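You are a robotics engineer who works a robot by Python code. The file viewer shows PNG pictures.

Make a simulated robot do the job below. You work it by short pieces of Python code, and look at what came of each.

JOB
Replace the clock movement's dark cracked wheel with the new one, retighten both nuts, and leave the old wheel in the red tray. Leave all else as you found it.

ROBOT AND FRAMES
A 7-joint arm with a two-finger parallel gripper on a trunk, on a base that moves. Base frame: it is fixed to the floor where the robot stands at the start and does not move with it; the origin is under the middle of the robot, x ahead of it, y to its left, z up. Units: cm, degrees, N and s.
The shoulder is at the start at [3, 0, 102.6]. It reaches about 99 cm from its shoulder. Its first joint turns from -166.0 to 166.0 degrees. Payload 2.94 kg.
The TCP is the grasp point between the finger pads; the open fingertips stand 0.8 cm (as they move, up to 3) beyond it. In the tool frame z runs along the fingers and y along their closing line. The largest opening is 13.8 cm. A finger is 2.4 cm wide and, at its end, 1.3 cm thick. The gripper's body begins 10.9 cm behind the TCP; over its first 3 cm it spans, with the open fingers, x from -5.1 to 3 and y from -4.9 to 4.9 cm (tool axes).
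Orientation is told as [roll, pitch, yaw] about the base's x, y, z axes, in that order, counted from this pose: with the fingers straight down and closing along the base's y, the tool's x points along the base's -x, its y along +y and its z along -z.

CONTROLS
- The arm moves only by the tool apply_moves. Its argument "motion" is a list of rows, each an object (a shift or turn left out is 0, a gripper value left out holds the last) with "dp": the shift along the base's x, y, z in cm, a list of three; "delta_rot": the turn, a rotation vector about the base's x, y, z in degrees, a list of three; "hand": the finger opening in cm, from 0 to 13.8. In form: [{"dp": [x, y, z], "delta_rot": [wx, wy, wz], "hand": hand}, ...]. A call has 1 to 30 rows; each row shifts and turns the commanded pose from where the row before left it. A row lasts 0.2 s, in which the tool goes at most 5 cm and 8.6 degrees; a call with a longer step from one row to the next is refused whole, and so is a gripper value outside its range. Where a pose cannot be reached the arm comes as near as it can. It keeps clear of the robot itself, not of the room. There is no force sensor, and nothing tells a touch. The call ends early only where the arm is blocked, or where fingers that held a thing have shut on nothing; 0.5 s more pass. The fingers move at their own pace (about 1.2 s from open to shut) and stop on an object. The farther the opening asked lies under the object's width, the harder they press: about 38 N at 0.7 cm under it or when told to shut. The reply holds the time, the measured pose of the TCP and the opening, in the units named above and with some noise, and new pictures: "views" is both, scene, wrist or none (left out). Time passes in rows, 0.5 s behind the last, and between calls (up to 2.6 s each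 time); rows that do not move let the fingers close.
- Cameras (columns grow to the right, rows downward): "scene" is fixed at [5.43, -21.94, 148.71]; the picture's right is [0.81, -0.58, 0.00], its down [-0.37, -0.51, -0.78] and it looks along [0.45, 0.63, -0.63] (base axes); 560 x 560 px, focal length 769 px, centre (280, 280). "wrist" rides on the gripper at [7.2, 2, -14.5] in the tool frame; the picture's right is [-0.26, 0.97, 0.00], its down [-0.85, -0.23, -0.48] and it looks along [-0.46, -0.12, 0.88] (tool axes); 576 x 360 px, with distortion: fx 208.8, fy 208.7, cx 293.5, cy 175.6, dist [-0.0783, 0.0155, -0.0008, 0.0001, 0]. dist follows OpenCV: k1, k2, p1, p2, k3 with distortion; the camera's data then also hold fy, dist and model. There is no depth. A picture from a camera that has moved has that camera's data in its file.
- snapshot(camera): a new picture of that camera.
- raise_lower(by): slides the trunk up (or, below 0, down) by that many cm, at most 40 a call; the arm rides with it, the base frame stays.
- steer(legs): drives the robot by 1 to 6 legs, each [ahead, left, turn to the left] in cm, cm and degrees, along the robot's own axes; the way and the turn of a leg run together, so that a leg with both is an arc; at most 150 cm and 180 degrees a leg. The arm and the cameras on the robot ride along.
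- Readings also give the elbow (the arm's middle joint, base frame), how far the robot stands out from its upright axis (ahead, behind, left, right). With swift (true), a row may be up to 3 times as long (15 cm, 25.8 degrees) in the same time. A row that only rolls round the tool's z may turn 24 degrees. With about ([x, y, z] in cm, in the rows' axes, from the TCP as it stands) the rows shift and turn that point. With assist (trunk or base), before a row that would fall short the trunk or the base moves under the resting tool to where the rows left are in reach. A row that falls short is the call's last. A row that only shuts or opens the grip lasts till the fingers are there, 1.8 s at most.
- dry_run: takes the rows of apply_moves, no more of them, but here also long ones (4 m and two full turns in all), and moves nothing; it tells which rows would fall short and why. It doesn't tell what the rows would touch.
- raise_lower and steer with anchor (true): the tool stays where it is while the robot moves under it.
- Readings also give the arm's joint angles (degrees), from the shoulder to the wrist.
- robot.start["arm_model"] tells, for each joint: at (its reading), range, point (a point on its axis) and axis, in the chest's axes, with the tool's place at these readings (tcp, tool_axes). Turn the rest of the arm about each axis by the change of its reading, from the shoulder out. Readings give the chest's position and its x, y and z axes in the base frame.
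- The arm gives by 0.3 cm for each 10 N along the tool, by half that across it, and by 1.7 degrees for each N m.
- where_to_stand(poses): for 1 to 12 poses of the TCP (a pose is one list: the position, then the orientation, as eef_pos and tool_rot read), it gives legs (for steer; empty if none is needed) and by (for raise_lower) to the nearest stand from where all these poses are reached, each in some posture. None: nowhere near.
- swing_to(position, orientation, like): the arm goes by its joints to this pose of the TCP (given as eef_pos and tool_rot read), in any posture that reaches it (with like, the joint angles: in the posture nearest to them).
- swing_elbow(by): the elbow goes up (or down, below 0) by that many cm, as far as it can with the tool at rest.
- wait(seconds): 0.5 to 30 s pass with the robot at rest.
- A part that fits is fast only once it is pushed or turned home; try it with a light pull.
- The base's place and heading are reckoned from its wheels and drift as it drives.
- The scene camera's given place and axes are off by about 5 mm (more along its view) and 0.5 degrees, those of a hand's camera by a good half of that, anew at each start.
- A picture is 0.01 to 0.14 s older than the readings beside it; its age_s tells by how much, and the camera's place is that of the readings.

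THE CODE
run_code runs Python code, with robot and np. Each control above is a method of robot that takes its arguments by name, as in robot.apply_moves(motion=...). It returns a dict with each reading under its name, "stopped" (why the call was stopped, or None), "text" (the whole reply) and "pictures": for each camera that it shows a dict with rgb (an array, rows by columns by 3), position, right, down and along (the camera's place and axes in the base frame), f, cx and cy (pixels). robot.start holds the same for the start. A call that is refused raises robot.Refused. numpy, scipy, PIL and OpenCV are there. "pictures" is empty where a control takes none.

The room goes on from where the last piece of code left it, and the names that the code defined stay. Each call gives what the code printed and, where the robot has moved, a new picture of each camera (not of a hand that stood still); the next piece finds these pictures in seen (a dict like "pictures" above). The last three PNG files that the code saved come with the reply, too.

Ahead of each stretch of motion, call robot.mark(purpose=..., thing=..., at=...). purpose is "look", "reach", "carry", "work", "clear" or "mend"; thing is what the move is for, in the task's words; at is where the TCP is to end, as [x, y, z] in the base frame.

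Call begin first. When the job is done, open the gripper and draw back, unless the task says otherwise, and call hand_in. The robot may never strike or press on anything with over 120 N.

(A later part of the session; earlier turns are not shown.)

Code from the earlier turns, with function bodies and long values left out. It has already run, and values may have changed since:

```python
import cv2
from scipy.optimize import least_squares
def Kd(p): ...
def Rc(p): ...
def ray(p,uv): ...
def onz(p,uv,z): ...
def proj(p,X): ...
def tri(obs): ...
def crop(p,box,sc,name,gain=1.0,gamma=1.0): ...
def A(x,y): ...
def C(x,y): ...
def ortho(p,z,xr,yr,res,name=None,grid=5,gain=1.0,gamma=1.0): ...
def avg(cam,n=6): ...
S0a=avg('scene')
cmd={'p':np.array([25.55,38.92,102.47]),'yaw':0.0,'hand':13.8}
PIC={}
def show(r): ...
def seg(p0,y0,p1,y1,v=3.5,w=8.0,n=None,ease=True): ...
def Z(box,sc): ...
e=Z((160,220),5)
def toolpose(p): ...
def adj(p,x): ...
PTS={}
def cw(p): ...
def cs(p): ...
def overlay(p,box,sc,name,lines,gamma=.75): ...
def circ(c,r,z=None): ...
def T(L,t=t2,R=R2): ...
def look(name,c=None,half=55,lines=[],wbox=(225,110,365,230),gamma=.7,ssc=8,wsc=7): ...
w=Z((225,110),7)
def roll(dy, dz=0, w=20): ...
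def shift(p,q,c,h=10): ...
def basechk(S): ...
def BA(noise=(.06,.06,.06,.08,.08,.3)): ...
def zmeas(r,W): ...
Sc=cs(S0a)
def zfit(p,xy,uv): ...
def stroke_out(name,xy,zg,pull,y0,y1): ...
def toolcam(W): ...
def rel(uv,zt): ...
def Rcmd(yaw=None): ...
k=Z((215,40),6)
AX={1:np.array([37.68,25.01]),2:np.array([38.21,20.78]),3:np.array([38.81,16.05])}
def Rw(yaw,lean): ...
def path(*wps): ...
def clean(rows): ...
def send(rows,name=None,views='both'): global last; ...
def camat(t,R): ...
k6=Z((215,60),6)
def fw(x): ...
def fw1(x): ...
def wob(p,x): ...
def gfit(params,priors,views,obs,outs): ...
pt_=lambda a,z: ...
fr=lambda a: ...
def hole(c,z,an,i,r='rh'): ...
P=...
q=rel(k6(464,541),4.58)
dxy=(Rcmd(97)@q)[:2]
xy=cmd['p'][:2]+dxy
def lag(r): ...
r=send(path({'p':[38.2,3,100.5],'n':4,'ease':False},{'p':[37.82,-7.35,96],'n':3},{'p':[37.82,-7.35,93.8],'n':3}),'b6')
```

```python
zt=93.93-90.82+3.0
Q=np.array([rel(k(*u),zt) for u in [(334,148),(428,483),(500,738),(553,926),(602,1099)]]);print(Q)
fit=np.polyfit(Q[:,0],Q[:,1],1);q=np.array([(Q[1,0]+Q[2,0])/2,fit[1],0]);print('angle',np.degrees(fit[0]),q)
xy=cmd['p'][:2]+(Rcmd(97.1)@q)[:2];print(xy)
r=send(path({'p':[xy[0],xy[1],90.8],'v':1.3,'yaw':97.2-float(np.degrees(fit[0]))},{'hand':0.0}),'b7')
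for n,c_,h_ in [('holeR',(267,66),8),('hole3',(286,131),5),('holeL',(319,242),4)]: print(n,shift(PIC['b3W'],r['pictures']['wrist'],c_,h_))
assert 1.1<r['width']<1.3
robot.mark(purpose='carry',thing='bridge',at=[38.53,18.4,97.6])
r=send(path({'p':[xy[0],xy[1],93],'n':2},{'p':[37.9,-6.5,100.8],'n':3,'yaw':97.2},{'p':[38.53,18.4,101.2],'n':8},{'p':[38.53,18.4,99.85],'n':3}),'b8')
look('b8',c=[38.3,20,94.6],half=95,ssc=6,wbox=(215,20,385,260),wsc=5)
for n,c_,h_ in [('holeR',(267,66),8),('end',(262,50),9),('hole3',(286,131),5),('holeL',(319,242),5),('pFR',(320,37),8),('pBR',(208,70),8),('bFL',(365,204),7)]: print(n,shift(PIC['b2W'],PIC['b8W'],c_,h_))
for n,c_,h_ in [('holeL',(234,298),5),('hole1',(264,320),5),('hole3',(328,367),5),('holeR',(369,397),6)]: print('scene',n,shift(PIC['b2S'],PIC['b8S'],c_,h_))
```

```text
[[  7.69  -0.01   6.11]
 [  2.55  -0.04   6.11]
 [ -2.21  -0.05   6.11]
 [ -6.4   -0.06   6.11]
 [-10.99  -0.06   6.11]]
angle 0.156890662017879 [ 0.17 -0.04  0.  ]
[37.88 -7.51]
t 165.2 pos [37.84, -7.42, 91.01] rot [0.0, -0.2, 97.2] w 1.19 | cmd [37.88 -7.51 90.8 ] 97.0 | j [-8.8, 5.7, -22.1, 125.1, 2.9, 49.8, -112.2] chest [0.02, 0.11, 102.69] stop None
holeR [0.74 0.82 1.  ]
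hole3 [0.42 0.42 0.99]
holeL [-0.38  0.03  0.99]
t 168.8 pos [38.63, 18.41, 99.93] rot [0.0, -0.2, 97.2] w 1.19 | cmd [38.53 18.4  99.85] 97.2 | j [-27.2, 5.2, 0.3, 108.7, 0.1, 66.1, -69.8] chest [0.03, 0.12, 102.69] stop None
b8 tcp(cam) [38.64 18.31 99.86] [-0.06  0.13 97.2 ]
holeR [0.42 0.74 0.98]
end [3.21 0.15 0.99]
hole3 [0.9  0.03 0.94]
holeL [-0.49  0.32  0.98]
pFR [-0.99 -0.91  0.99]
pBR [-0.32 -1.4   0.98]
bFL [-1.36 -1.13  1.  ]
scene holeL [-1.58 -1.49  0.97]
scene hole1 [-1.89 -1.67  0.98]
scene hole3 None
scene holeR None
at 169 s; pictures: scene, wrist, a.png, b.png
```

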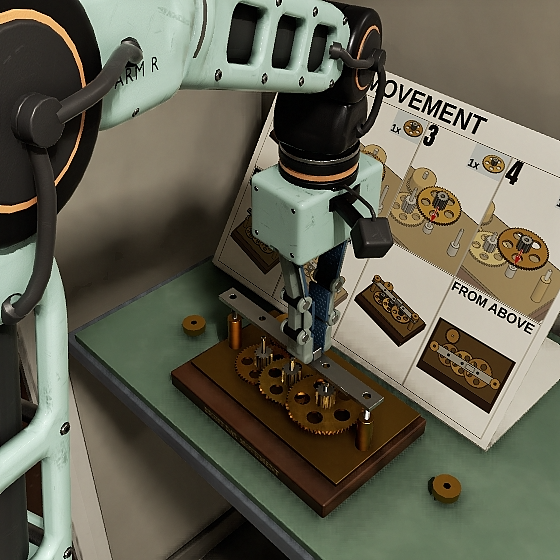

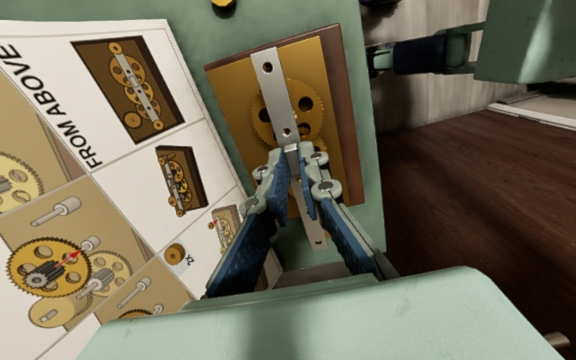

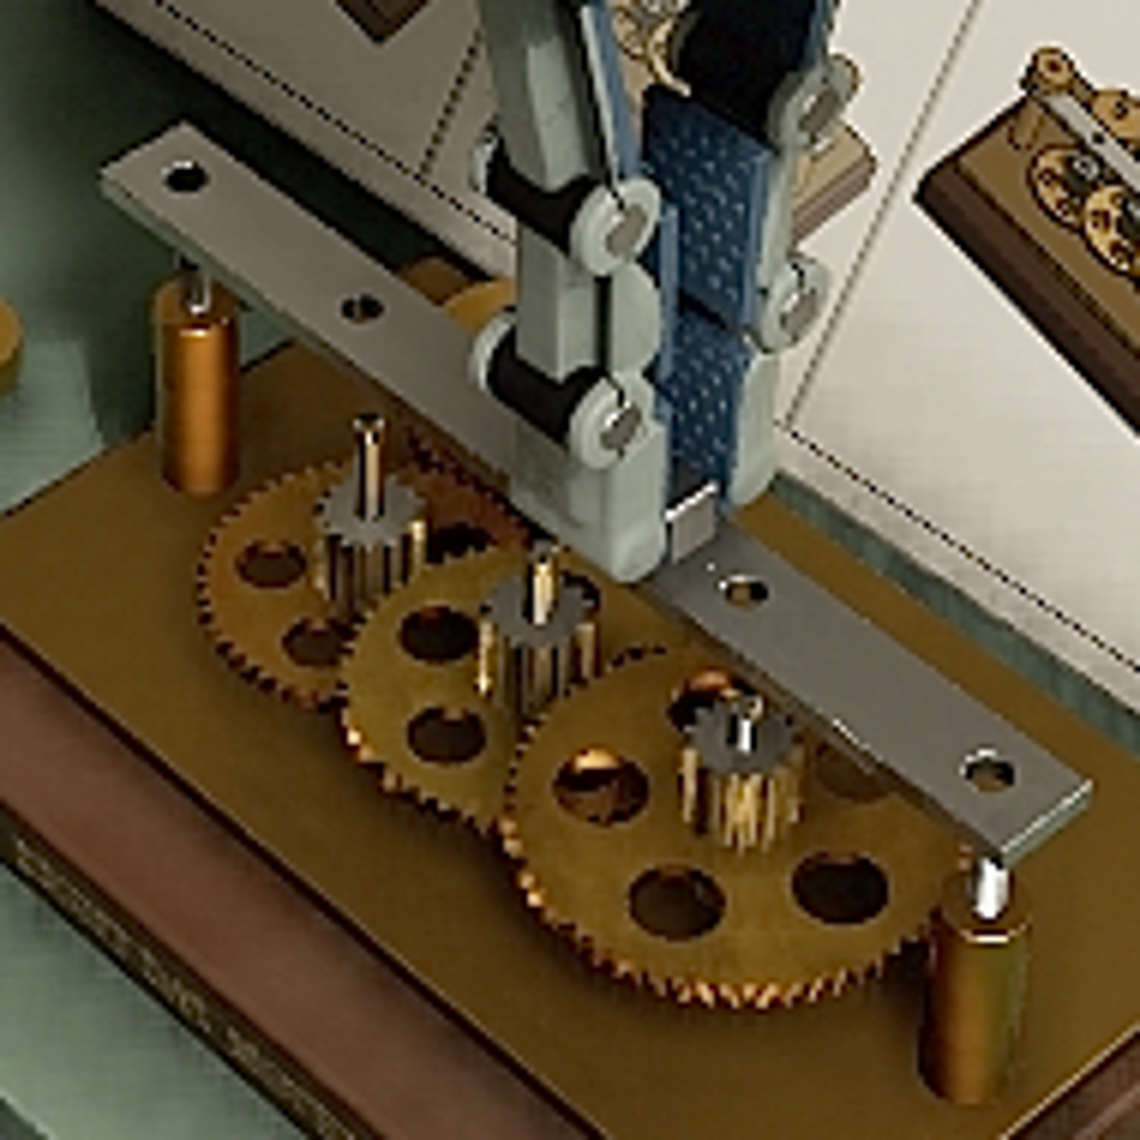

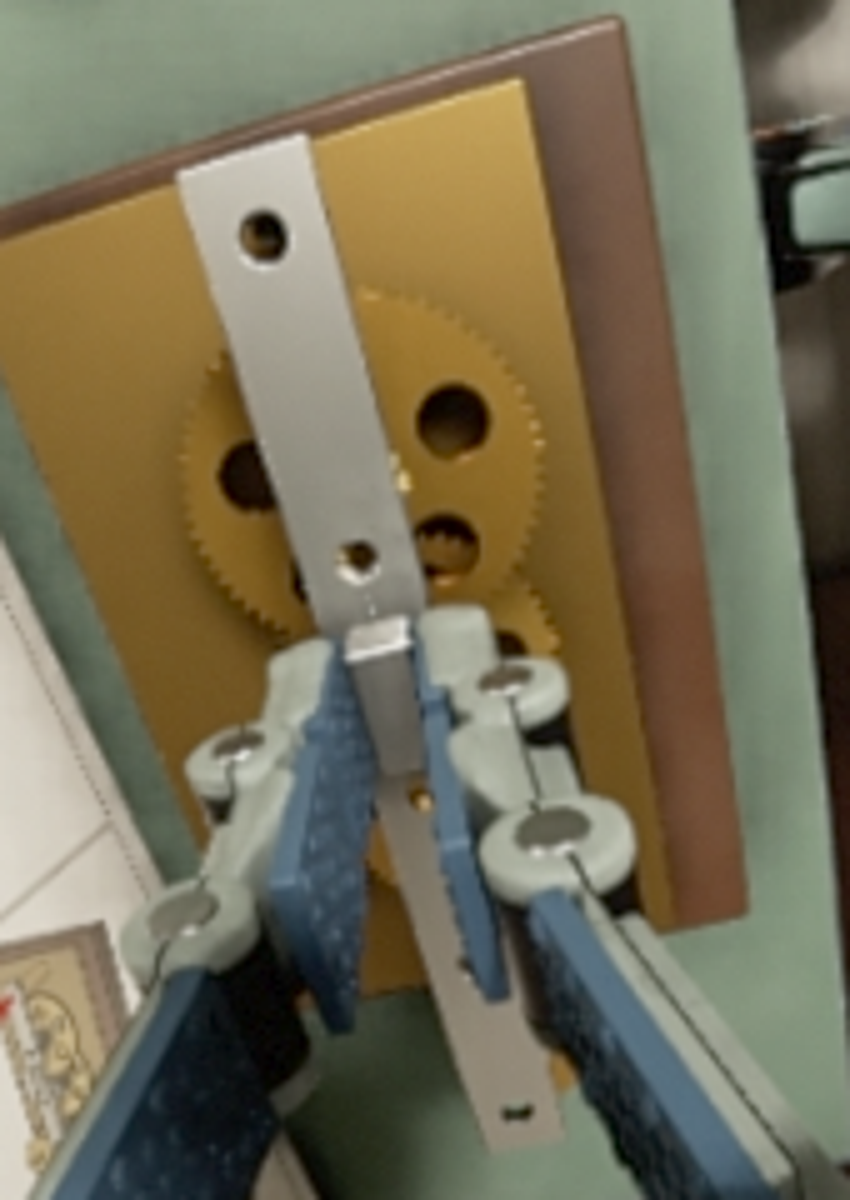

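```python
uv=proj(cs(S0a),[38.3,20,94.6])[0].round().astype(int);sb=Z((uv[0]-95,uv[1]-95),6);wb=Z((215,20),5)
B0=np.array([38.53,18.4])
def bp(n,st):
    def fn(P):
        q=P[n]
        if st is None: return np.r_[q,P['zb']]
        d_=P[st];a_=np.radians(d_[3]);v=q-B0
        return np.r_[B0+d_[:2]+np.array([v[0]*np.cos(a_)-v[1]*np.sin(a_),v[0]*np.sin(a_)+v[1]*np.cos(a_)]),P['zb']+d_[2]+np.radians(d_[4])*v[1]]
    return fn
ob=[('S',bp('LF',None),sb(113,276)),('S',bp('RB',None),sb(1090,893)),('S',bp('RF',None),sb(1005,960)),
('S',bp('LF','d8'),sb(102,175)),('S',bp('LB','d8'),sb(183,123)),('S',bp('RB','d8'),sb(1091,784)),('S',bp('RF','d8'),sb(1004,849)),('S',bp('hL','d8'),sb(186,178)),('S',bp('hR','d8'),sb(989,771)),('S',bp('h3','d8'),sb(744,589)),('S',bp('h1','d8'),sb(362,307)),
('S',bp('LF','d2'),sb(110,185)),('S',bp('LB','d2'),sb(192,133)),('S',bp('RB','d2'),sb(1103,795)),('S',bp('RF','d2'),sb(1016,860)),('S',bp('hL','d2'),sb(196,187)),('S',bp('hR','d2'),sb(1000,781)),('S',bp('h3','d2'),sb(755,599)),('S',bp('h1','d2'),sb(373,317)),
('S',bp('h3',None),sb(749,695)),('S',bp('h1',None),sb(373,410)),
('W1',bp('RB',None),wb(173,168)),('W1',bp('RF',None),wb(303,128)),('W1',bp('hR',None),wb(261,233)),('W1',bp('h3',None),wb(356,555)),('W1',bp('LB',None),wb(489,1150)),
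('W2',bp('RB','d2'),wb(173,168)),('W2',bp('RF','d2'),wb(303,128)),('W2',bp('hR','d2'),wb(261,233)),('W2',bp('h3','d2'),wb(356,555)),('W2',bp('LB','d2'),wb(489,1150)),('W2',bp('LF','d2'),wb(566,1137)),('W2',bp('hL','d2'),wb(520,1112)),
('W8',bp('RB','d8'),wb(177,172)),('W8',bp('RF','d8'),wb(307,133)),('W8',bp('hR','d8'),wb(265,237)),('W8',bp('h3','d8'),wb(358,557)),('W8',bp('LB','d8'),wb(487,1151)),('W8',bp('LF','d8'),wb(564,1138)),('W8',bp('hL','d8'),wb(518,1113))]
for v,us in [('W1',[(542,67),(648,2),(703,980),(778,965)]),('W2',[(526,82),(626,21),(683,935),(755,920)]),('W8',[(521,77),(621,16),(677,929),(748,914)])]:
    ob+=[(v,fr(n),wb(*u)) for n,u in zip(['pFR','bFR','pFL','bFL'],us)]
ob+=[('S',fr('pFR'),np.array(A(704,857))+[.1,-.45]),('S',fr('pFL'),np.array(e(161,704))+[-.7,.25]),('S',fr('bFR'),np.array(A(653,943))+[.34,-.49]),('S',fr('bFL'),np.array(e(61,762))+[-.58,.3])]
PB=gfit(dict(LF=[36,30.6],LB=[38,30.8],RB=[40.6,9.8],RF=[38.6,9.6],hL=[37.1,29.5],hR=[39.5,10.9],h3=AX[3],h1=AX[1],zb=94.6,d2=[0,0,2.2,0,0],d8=[0,0,2.2,0,0],pFR=PTS['pFR'],bFR=PTS['bFR'],pFL=PTS['pFL'],bFL=PTS['bFL']),{'d2':np.array([1,1,.1,1,.15]),'d8':np.array([1,1,.15,1,.3])},
 {'S':S0a,'W1':PIC['b1W'],'W2':PIC['b2W'],'W8':PIC['b8W']},ob,{'d2':fr('d2'),'d8':fr('d8'),'hR':fr('hR'),'h3':fr('h3'),'h1':fr('h1'),'hL':fr('hL'),'zb':fr('zb')})
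print(P['sR'],P['a3'],P['a1'],P['sL'],P['ztip'],P['zs'])
```

```text
rms 0.2 []
d2 [0.012, 0.028, 2.178, -0.074, -0.251] +- [0.022, 0.023, 0.034, 0.11, 0.118]
d8 [-0.08, 0.209, 2.315, -0.163, -0.298] +- [0.022, 0.024, 0.035, 0.112, 0.126]
hR [39.549, 10.961] +- [0.048, 0.045]
h3 [38.891, 16.1] +- [0.047, 0.053]
h1 [37.77, 25.071] +- [0.048, 0.067]
hL [37.14, 29.606] +- [0.052, 0.077]
zb [94.595] +- [0.073]
[39.47 10.99] [38.82 16.08] [37.62 24.95] [37.04 29.46] 94.4893996759556 95.9035889890784
at 169 s; pictures: none, as the robot has not moved
```

```python
r=send(path({'p':[38.595,18.2,99.5],'yaw':97.32,'n':2}),'b9')
look('b9',c=[38.3,20,94.6],half=95,ssc=6,wbox=(215,20,385,260),wsc=5,lines=[circ(np.r_[PB[n],96.55],.35) for n in ('hL','h1','h3','hR')])
for n,c_,h_ in [('holeR',(267,66),8),('holeL',(319,242),5),('pFR',(320,37),8),('pBR',(208,70),8),('bFL',(365,204),7)]: print(n,shift(PIC['b2W'],PIC['b9W'],c_,h_))
for n,c_,h_ in [('holeL',(233,297),5),('hole1',(263,319),5),('hole3',(326,366),5),('holeR',(367,396),6)]: print('scene vs b8',n,shift(PIC['b8S'],PIC['b9S'],c_,h_))
X=np.array([38.5,18.6,96.9]);print('expected',np.diff(proj(Sc,[X,X+[.065,-.2,-.35]]),axis=0))
```

```text
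t 169.5 pos [38.54, 18.27, 99.56] rot [0.1, -0.2, 97.2] w 1.19 | cmd [38.59 18.2  99.5 ] 97.3 | j [-27.0, 5.1, 0.1, 109.3, 0.1, 65.6, -70.1] chest [0.03, 0.11, 102.69] stop None
b9 tcp(cam) [38.66 18.22 99.54] [ 0.06  0.05 97.14]
holeR [0.53 0.88 0.98]
holeL [-0.45  0.24  0.98]
pFR [-0.64  0.99  0.99]
pBR [-1.01  0.71  0.99]
bFL [-0.95  1.22  1.  ]
scene vs b8 holeL None
scene vs b8 hole1 None
scene vs b8 hole3 None
scene vs b8 holeR None
expected [[1.68 3.52]]
at 170 s; pictures: scene, wrist, a.png, b.png
```

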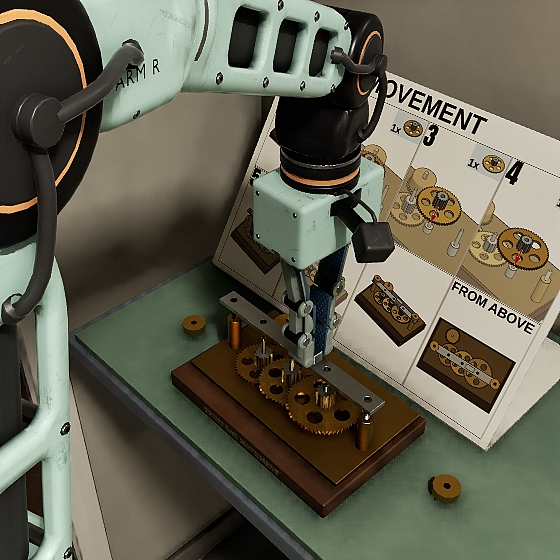

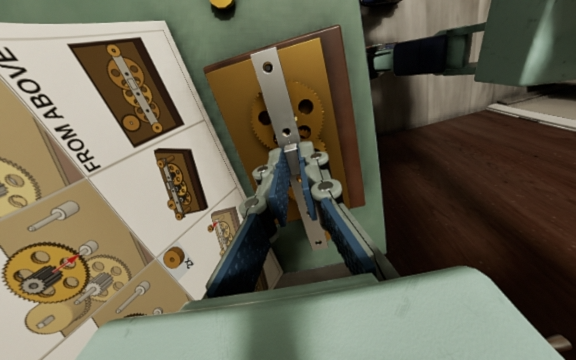

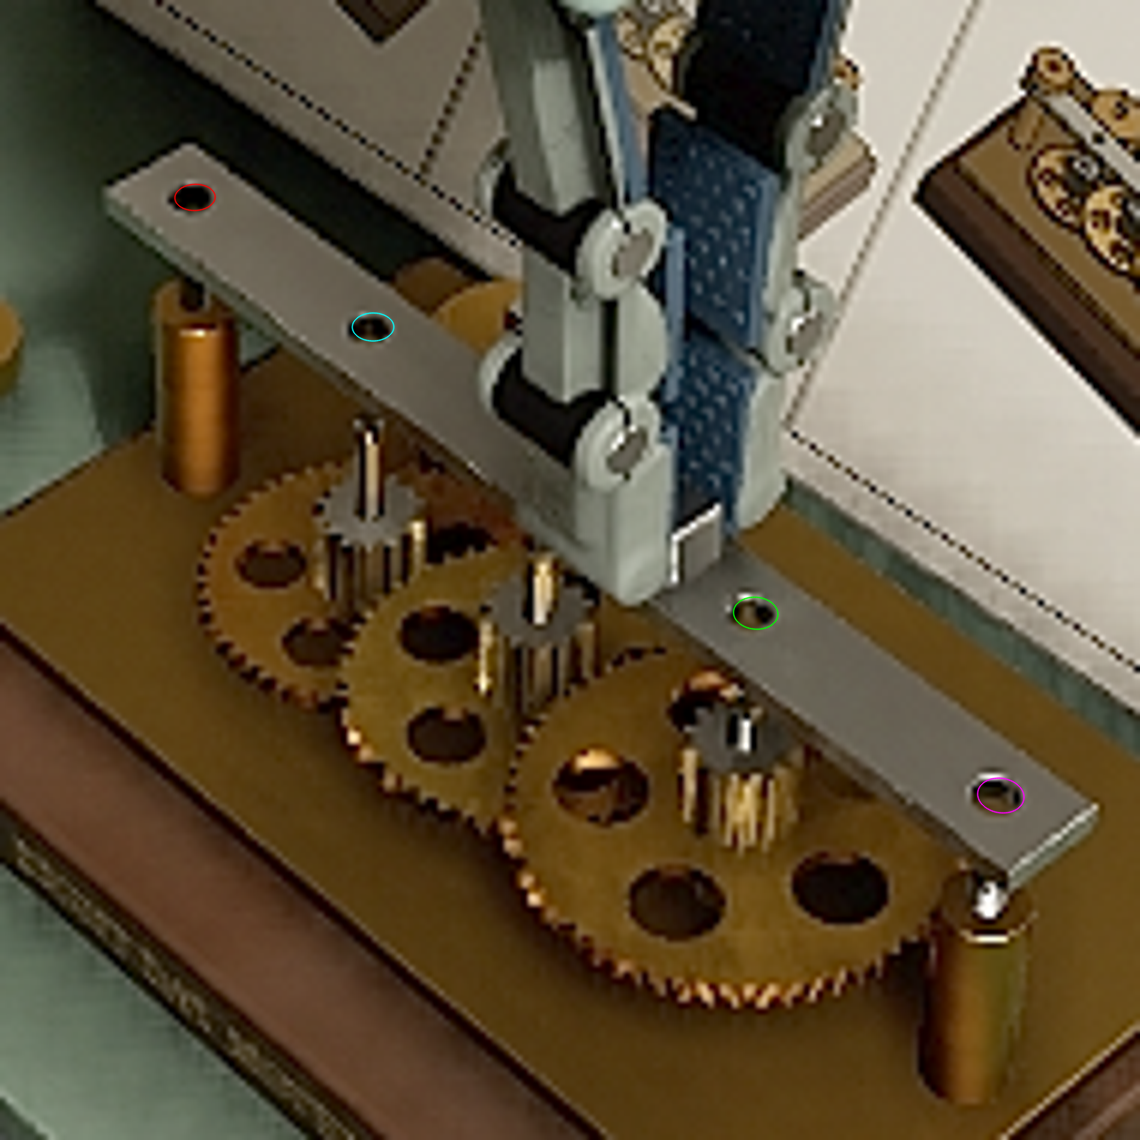

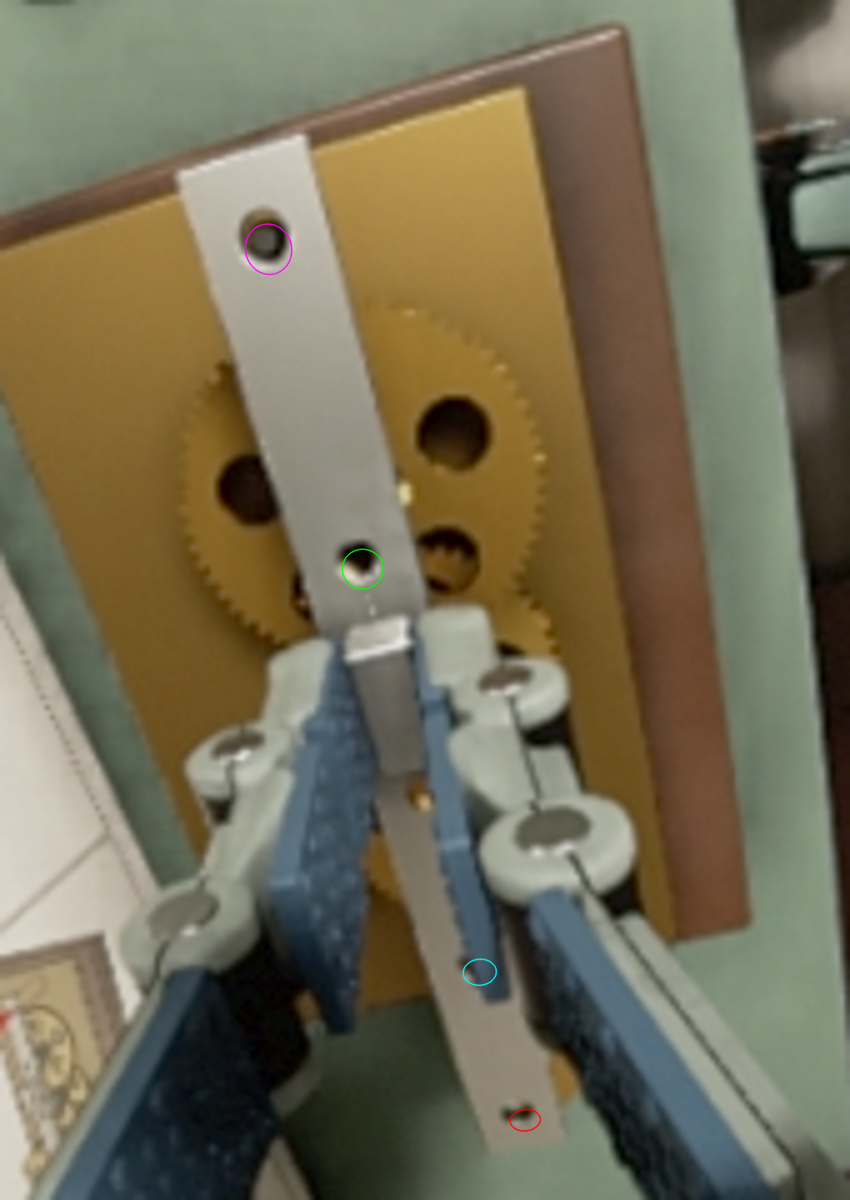

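```python
r=send(path({'p':[38.62,18.2,98.6],'n':4,'ease':False}),'b10');print('lag',lag(r))
sR=shift(PIC['b9W'],r['pictures']['wrist'],(254,56),6);print(sR)
if lag(r)<.2:
    robot.mark(purpose='work',thing='bridge',at=[38.62,18.2,97.6])
    r=send(path({'p':[38.62,18.2,97.25],'n':6}),'b11');print('lag',lag(r))
look('b11',c=[38.3,20,94.6],half=95,ssc=6,wbox=(215,20,385,260),wsc=5);basechk(PIC['b11S'])
for n,c_,h_ in [('L end',(226,313),8),('hole1',(263,335),6),('hole3',(326,383),5),('R end',(376,420),8)]: print('scene vs seated',n,shift(PIC['b1S'],PIC['b11S'],c_,h_))
```

```text
t 170.6 pos [38.44, 18.25, 98.83] rot [0.0, -0.2, 97.2] w 1.19 | cmd [38.62 18.2  98.6 ] 97.3 | j [-26.9, 5.6, 0.2, 110.1, 0.1, 64.2, -70.1] chest [0.03, 0.12, 102.69] stop None
lag 0.15937878899997315
[-0.01  0.06  1.  ]
t 172.0 pos [38.44, 18.34, 97.7] rot [0.0, -0.2, 97.3] w 1.19 | cmd [38.62 18.2  97.25] 97.3 | j [-33.3, 6.4, -6.5, 111.3, 1.0, 62.3, -71.0] chest [-0.06, -0.02, 102.66] stop None
lag 0.4190634139999929
b11 tcp(cam) [38.79 18.33 97.64] [-0.02 -0.06 97.19]
bFR [ 0.32 -0.48  0.99]; nutR [ 4.12 -2.56  0.12]; piv3 [-0.94 -0.55  0.85]; piv1 [-1.48 -0.3   0.89]; pBR [-0.85 -0.36  0.98]; key [-2.99 -2.36  0.43]; bFL [-0.58  0.33  0.99]; 
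scene vs seated L end [0.01 0.05 0.97]
scene vs seated hole1 [-1.36  0.19  0.84]
scene vs seated hole3 [-0.87  0.05  0.83]
scene vs seated R end [-0.19 -0.08  0.91]
at 172 s; pictures: scene, wrist, a.png, b.png
```

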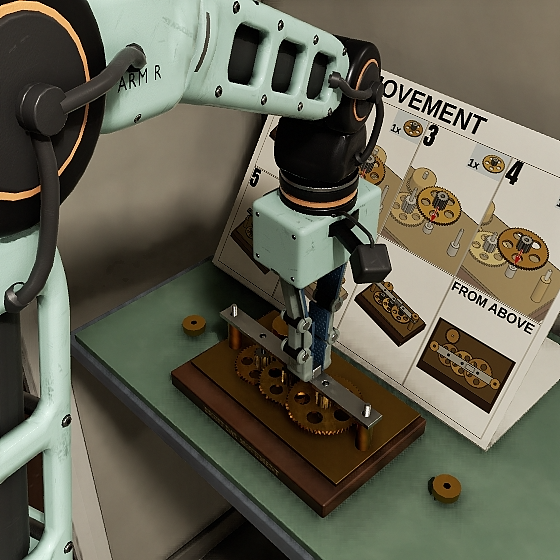

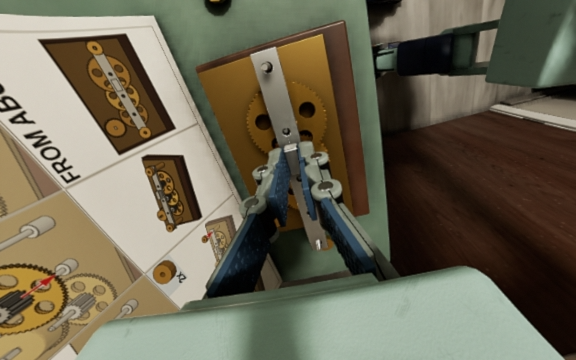

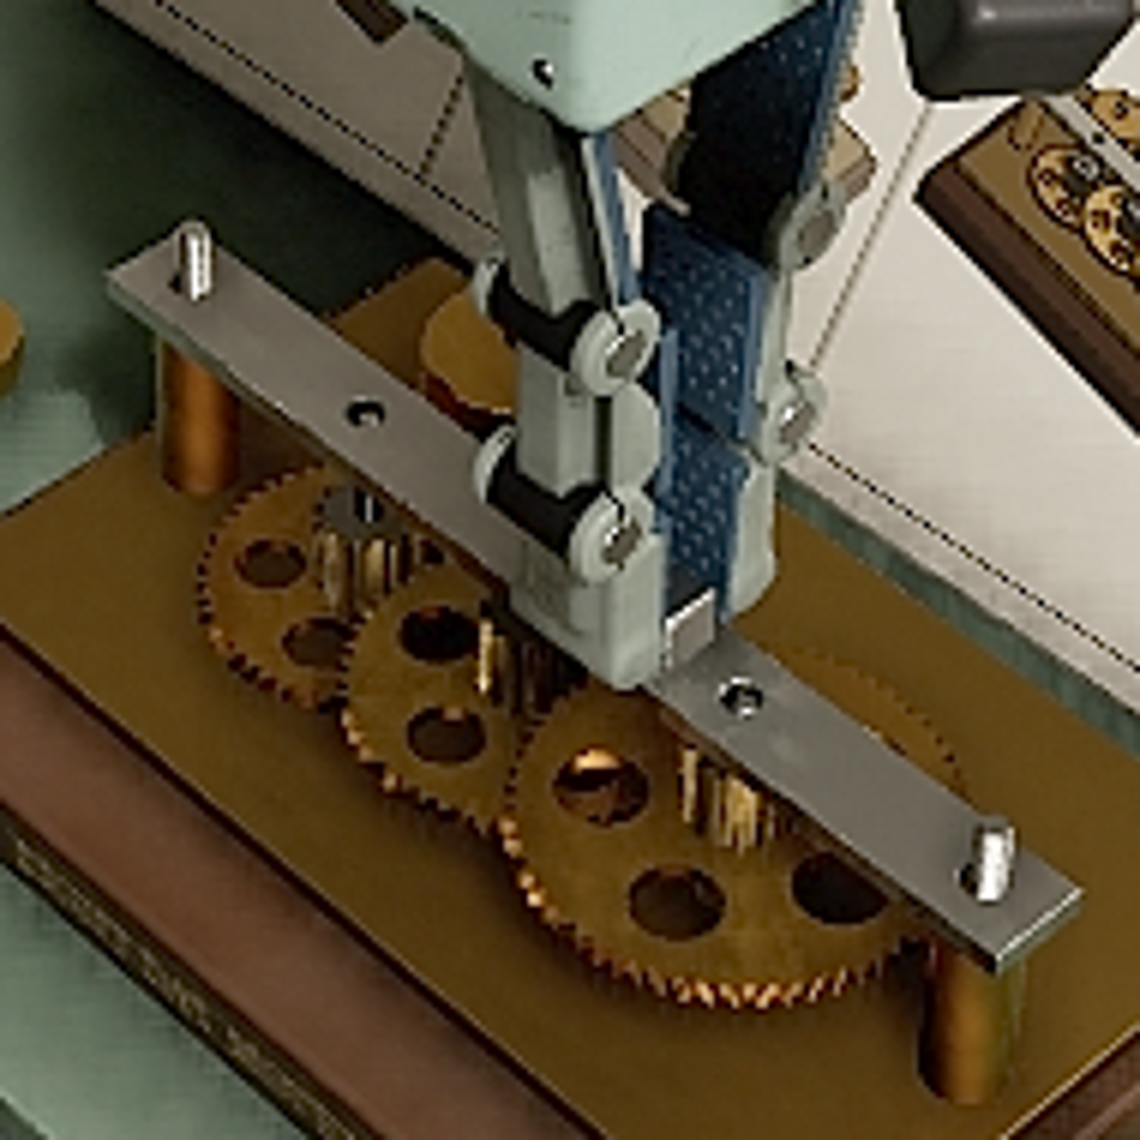

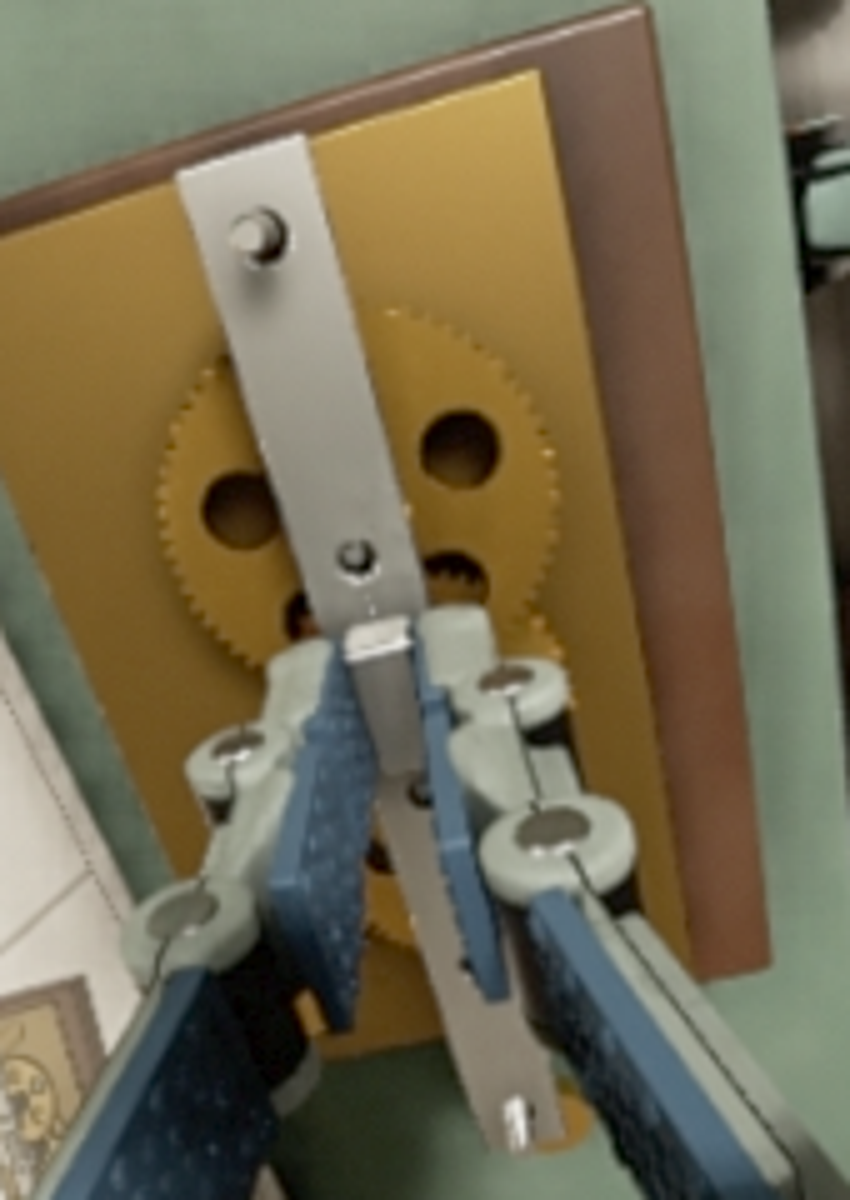

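```python
robot.mark(purpose='clear',thing='bridge',at=[38.62,18.2,100.8])
r=send([{'dp':[0,0,.38]},{'hand':4.5}]+seg(np.array([38.62,18.2,97.63]),0,[38.62,18.2,100.9],0,n=2),'b12',views='none')
robot.mark(purpose='reach',thing='right nut',at=[43.55,3.48,90.62])
r=send(path({'p':[42.6,6,100.6],'yaw':122,'n':4,'ease':False},{'p':[43.55,3.48,96],'yaw':136,'n':2},{'p':[43.55,3.48,93.5],'yaw':140,'n':2}),'m0')
look('m0',c=[38.3,20,94.6],half=95,ssc=6,wbox=(235,100,355,200),wsc=7)
for n,c_,h_ in [('L corner',(222,313),4),('R corner',(368,425),4),('R corner b',(381,415),4)]: print('vs before',n,shift(PIC['c4S'],PIC['m0S'],c_,h_))
```

```text
t 173.7 pos [38.54, 18.2, 101.02] rot [-0.1, -0.3, 97.3] w 4.54 | cmd [ 38.62  18.2  100.9 ] 97.3 | j [-32.9, 4.4, -6.1, 107.8, 0.6, 67.7, -70.8] chest [-0.03, -0.02, 102.64] stop None
t 175.8 pos [43.45, 3.56, 93.56] rot [0.0, -0.1, 140.0] w 4.54 | cmd [43.55  3.48 93.5 ] 140.0 | j [-16.4, 10.4, -12.7, 113.8, 2.8, 56.3, -137.8] chest [-0.05, -0.02, 102.64] stop None
m0 tcp(cam) [43.47  3.54 93.57] [  0.08  -0.08 140.05]
vs before L corner [-0.11 -0.27  0.99]
vs before R corner [-0.44 -0.3   0.97]
vs before R corner b [-0.78 -0.11  0.98]
at 176 s; pictures: scene, wrist, a.png, b.png
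```

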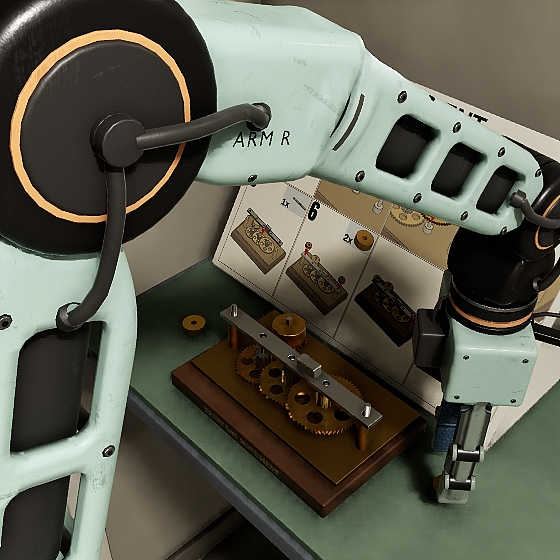

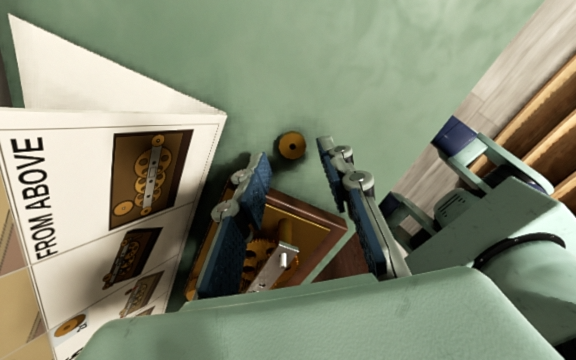

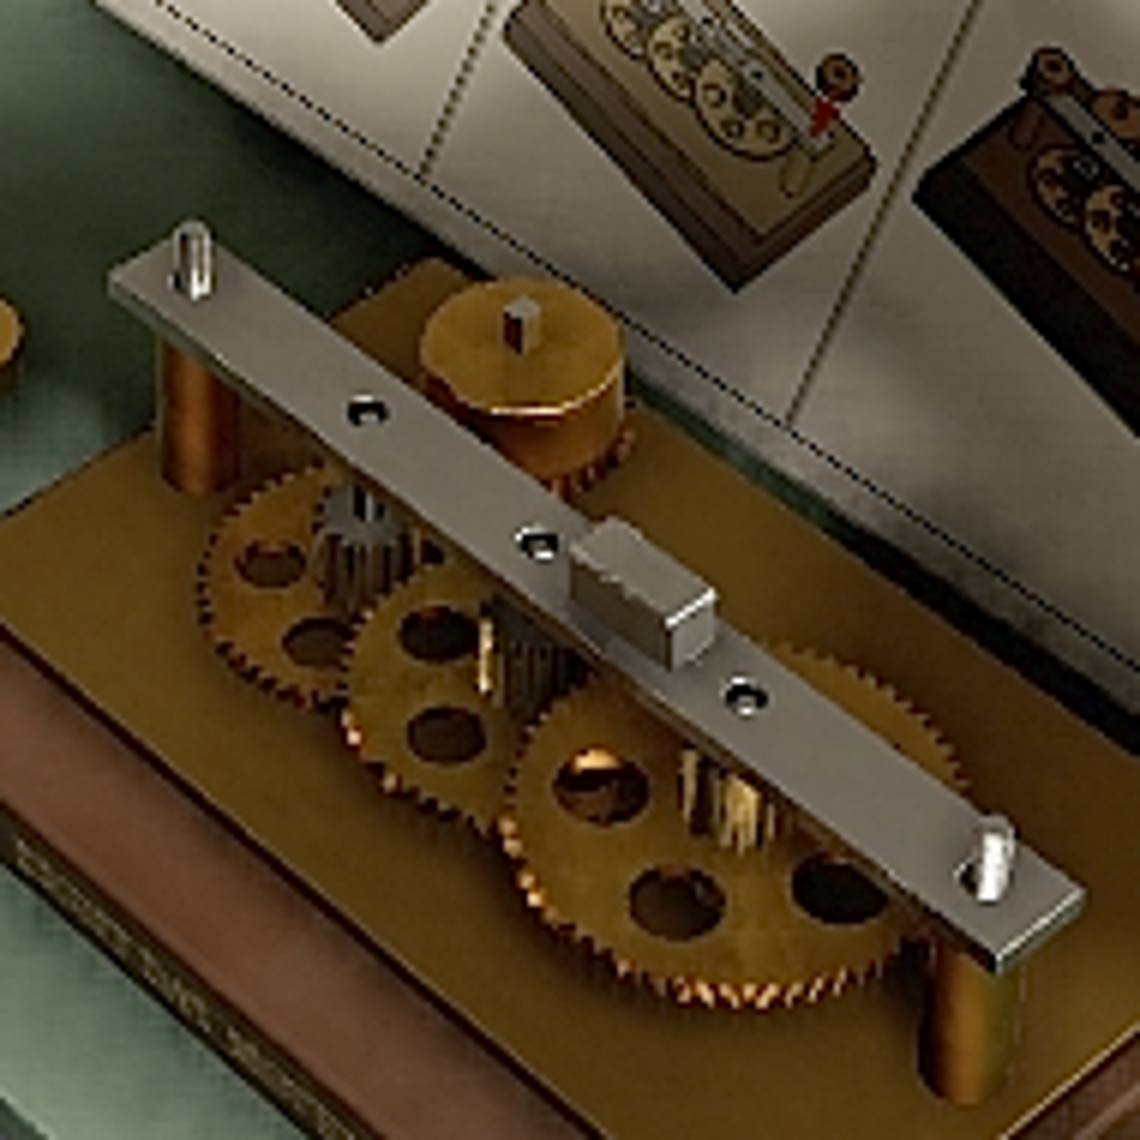

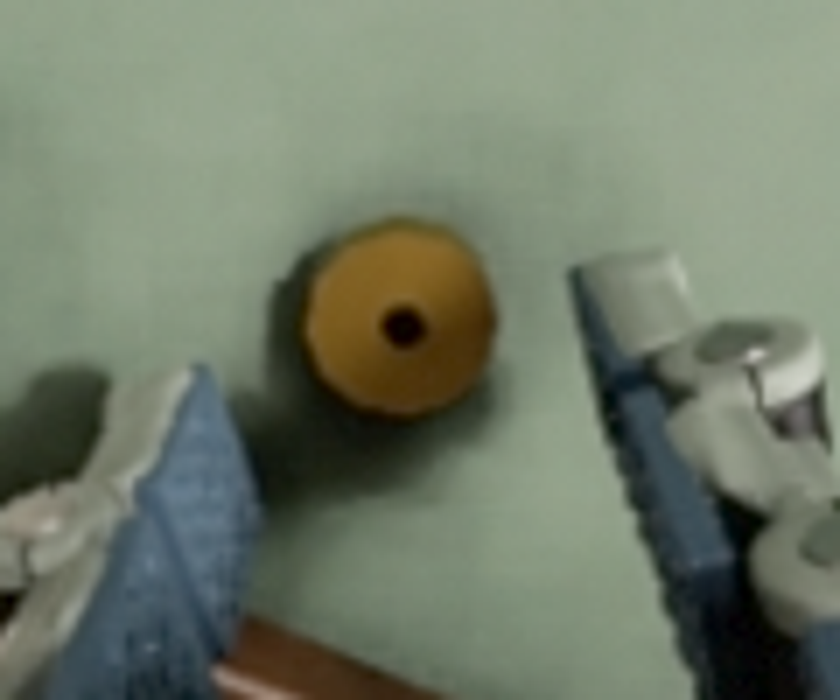

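```python
z7=Z((235,100),7)
q=rel(z7(403,326),4.88);xy=cmd['p'][:2]+(Rcmd()@q)[:2];print(q,xy)
r=send(path({'p':[xy[0],xy[1],90.58],'v':1.3},{'hand':1.7}),'m1')
assert 2.5<r['width']<2.75
robot.mark(purpose='carry',thing='right nut',at=[39.5,10.85,98.4])
r=send(path({'p':[xy[0],xy[1],92.6],'n':1},{'p':[43,4.4,100.6],'yaw':158,'n':3},{'p':[39.52,10.82,100.8],'yaw':173,'n':3},{'p':[39.52,10.82,99.5],'yaw':177,'n':3}),'m2')
look('m2',c=[39.47,10.95,96.3],half=40,ssc=12,wbox=(185,50,345,210),wsc=7);
```

```text
[ 0.21 -0.04  4.88] [43.74  3.37]
t 177.4 pos [43.55, 3.41, 90.61] rot [0.0, -0.1, 140.0] w 2.64 | cmd [43.74  3.37 90.58] 140.0 | j [-15.7, 13.0, -12.3, 115.8, 3.6, 51.7, -138.6] chest [-0.03, -0.02, 102.64] stop None
t 179.7 pos [39.53, 10.81, 99.61] rot [-0.1, 0.0, 176.7] w 2.64 | cmd [39.52 10.82 99.5 ] 177.0 | j [-20.3, 2.1, -3.9, 112.8, 0.2, 65.0, -160.3] chest [-0.02, -0.02, 102.64] stop None
m2 tcp(cam) [39.33 10.84 99.59] [ -0.12   0.08 176.6 ]
at 180 s; pictures: scene, wrist, a.png, b.png
```

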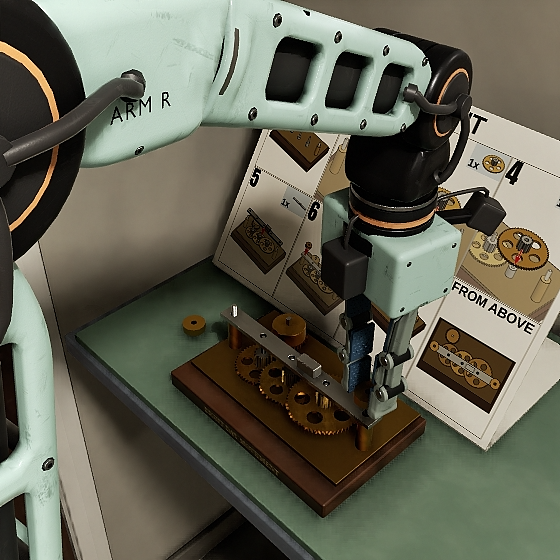

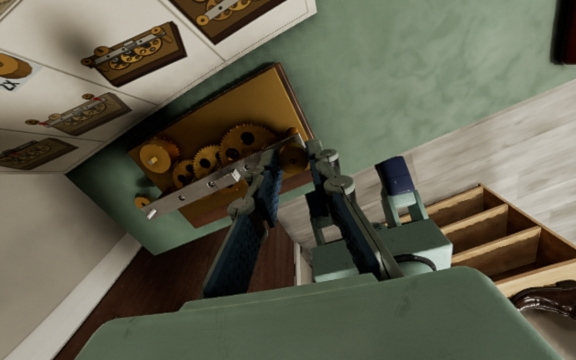

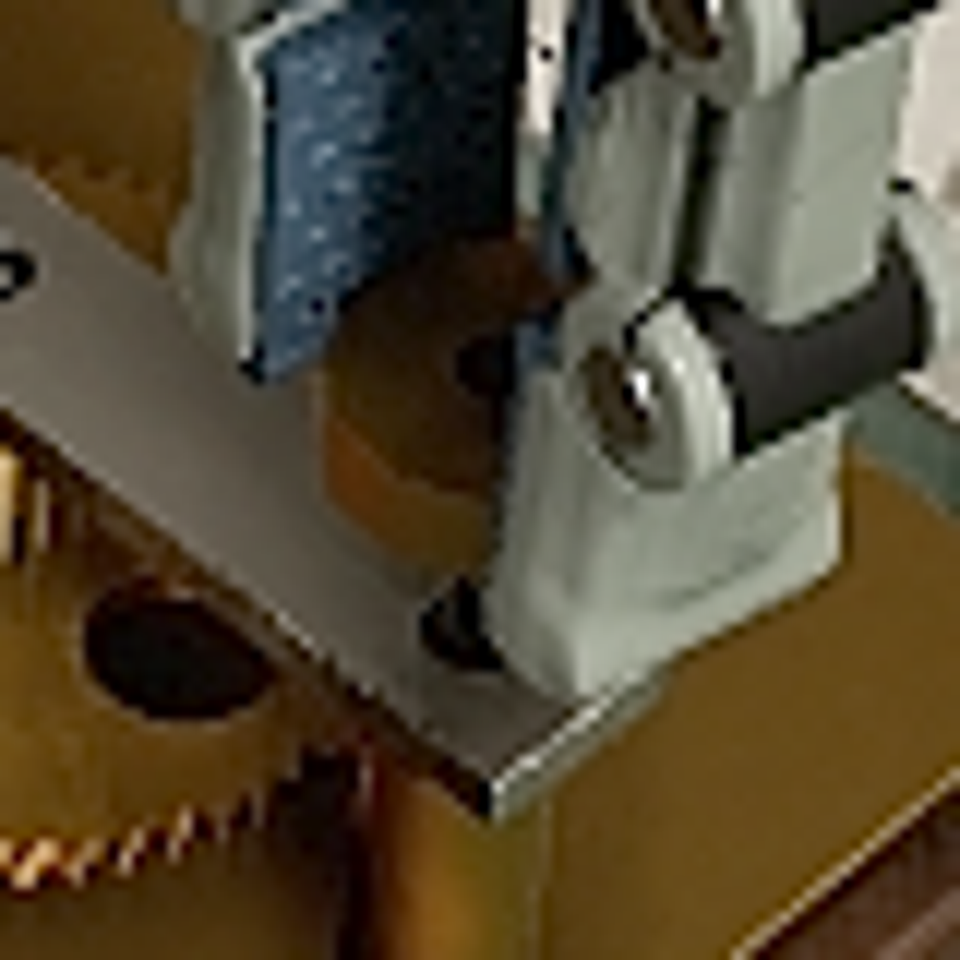

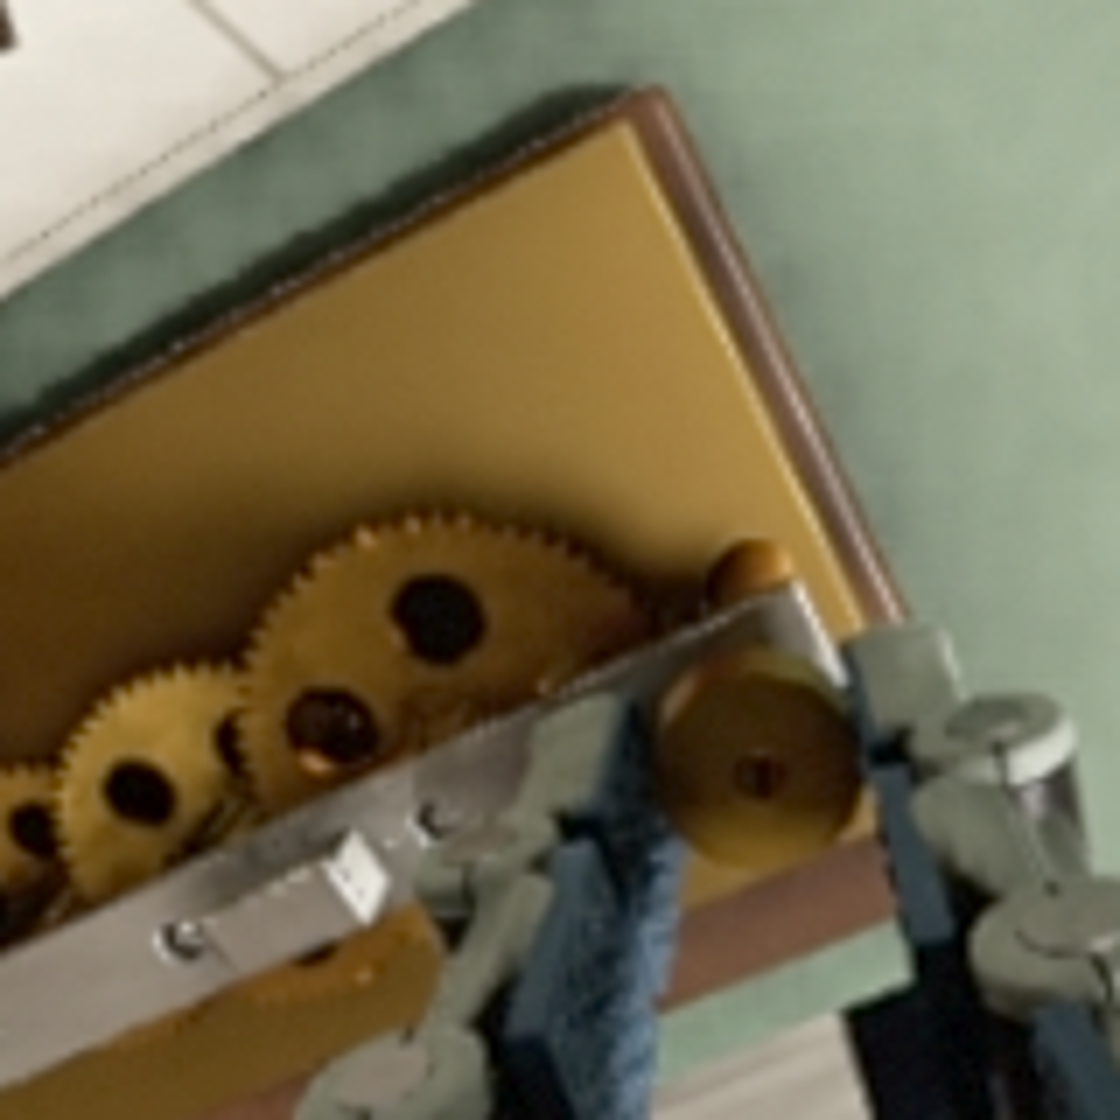

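```python
def gray(p): return cv2.cvtColor(p['rgb'],cv2.COLOR_RGB2GRAY).astype(np.float32)
def track(p,q,c,g,h=7):
    a=gray(p);b=gray(q);x,y=int(round(c[0])),int(round(c[1]));t=a[y-h:y+h+1,x-h:x+h+1]
    gx,gy=int(round(g[0])),int(round(g[1]));R=5
    if min(gy-h-R,gx-h-R,y-h,x-h)<0: return None,0
    sub=b[gy-h-R:gy+h+R+1,gx-h-R:gx+h+R+1];up=lambda im:cv2.resize(im,None,fx=8,fy=8,interpolation=cv2.INTER_CUBIC)
    res=cv2.matchTemplate(up(sub),up(t),cv2.TM_CCOEFF_NORMED);_,mx,_,loc=cv2.minMaxLoc(res)
    return np.array([gx-R+loc[0]/8,gy-R+loc[1]/8]),mx
def relpose(ref,cur,feats):
    X=[];U=[]
    for uv,z in feats:
        Xw=onz(cw(ref),uv,z);u,sc_=track(ref,cur,uv,proj(cw(cur),Xw)[0])
        if sc_>.88: X.append(Xw);U.append(u)
    X=np.array(X);U=np.array(U)
    so=least_squares(lambda x:np.r_[((proj(cw(wob(cur,x)),X)-U)/.2).ravel(),x/np.array([.3,.3,.12,.15,.15,.3])],np.zeros(6),loss='soft_l1')
    print('n',len(X),'pose fix',so.x,'res',np.abs(so.fun[:-6]).mean()*.2);return wob(cur,so.x)
def inhand(W,uv,zt,zb):
    t,Rt=toolpose(W);q=rel(uv,zt);q[2]=zb;return t+Rt@q
def autofeats(ref,pts):
    out=[]
    for X in pts:
        u=proj(cw(ref),X)[0].round()
        if 13<u[0]<562 and 13<u[1]<270: out.append((u,X[2]))
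    return out
ref=PIC['r7W'];cur=PIC['m2W']
feats=[((277,66),89.9),((292,134),90.2),((124,156),89.9),((148,163),93.0),((138,207),88.5),((145,221),95.3),((247,142),92.07),((231,158),92.07),((198,227),89.5),((63,178),87.3),((215,43),88.5),((150,257),87.3),((311,180),89.5)]
c2=relpose(ref,cur,feats)
u0=np.array(w(480,353));u1,sc_=track(ref,cur,u0.round(),u0,6);u1=u1+u0-u0.round();print(u0,u1,sc_,Z((185,50),7)(759,775))
print(inhand(c2,u1,1.93,2.95)-inhand(ref,u0,1.93,2.95))
for c_ in [(381,408),(379,394),(350,396)]: 
    u,sc_=track(PIC['r7S'],PIC['m2S'],c_,np.array(c_)+[0,-5]);print(u-c_,sc_)
X=np.array([39.5,10.9,96.5]);print('expected',np.diff(proj(Sc,[X,X+[0,0,.74]]),axis=0))
```

```text
n 11 pose fix [ 0.25  0.01  0.15 -0.04  0.02  0.22] res 0.25281416054402234
[293.07 159.93] [293.2 160.3] 0.9149079322814941 (292.92857142857144, 160.21428571428572)
[-0.22 -0.02  0.86]
[-0.38 -5.38] 0.9504585862159729
[-0.62 -5.75] 0.9426794648170471
[-0.75 -5.38] 0.8778653740882874
expected [[ 0.67 -5.53]]
at 180 s; pictures: none, as the robot has not moved
```

```python
r=send(path({'p':[39.69,10.83,99.05],'n':2},{'p':[39.69,10.83,98.1],'n':4,'ease':False}),'m3');print('lag',lag(r))
look('m3',c=[39.47,10.95,96.3],half=40,ssc=10,wbox=(235,100,355,200),wsc=7)
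c2=relpose(ref,PIC['m3W'],feats);print(inhand(c2,u1,1.93,2.95)-inhand(ref,u0,1.93,2.95))
```

```text
t 181.1 pos [39.49, 10.91, 98.41] rot [-0.1, 0.1, 176.6] w 2.64 | cmd [39.69 10.83 98.1 ] 177.0 | j [-20.2, 3.1, -3.8, 113.9, 0.3, 62.9, -160.4] chest [-0.06, -0.02, 102.65] stop None
lag 0.2542159489999847
m3 tcp(cam) [39.46 10.93 98.3 ] [ -0.09   0.2  176.59]
n 13 pose fix [ 0.25 -0.06  0.18  0.03  0.02  0.24] res 0.16522968157741394
[-0.09  0.   -0.41]
at 181 s; pictures: scene, wrist, a.png, b.png
```

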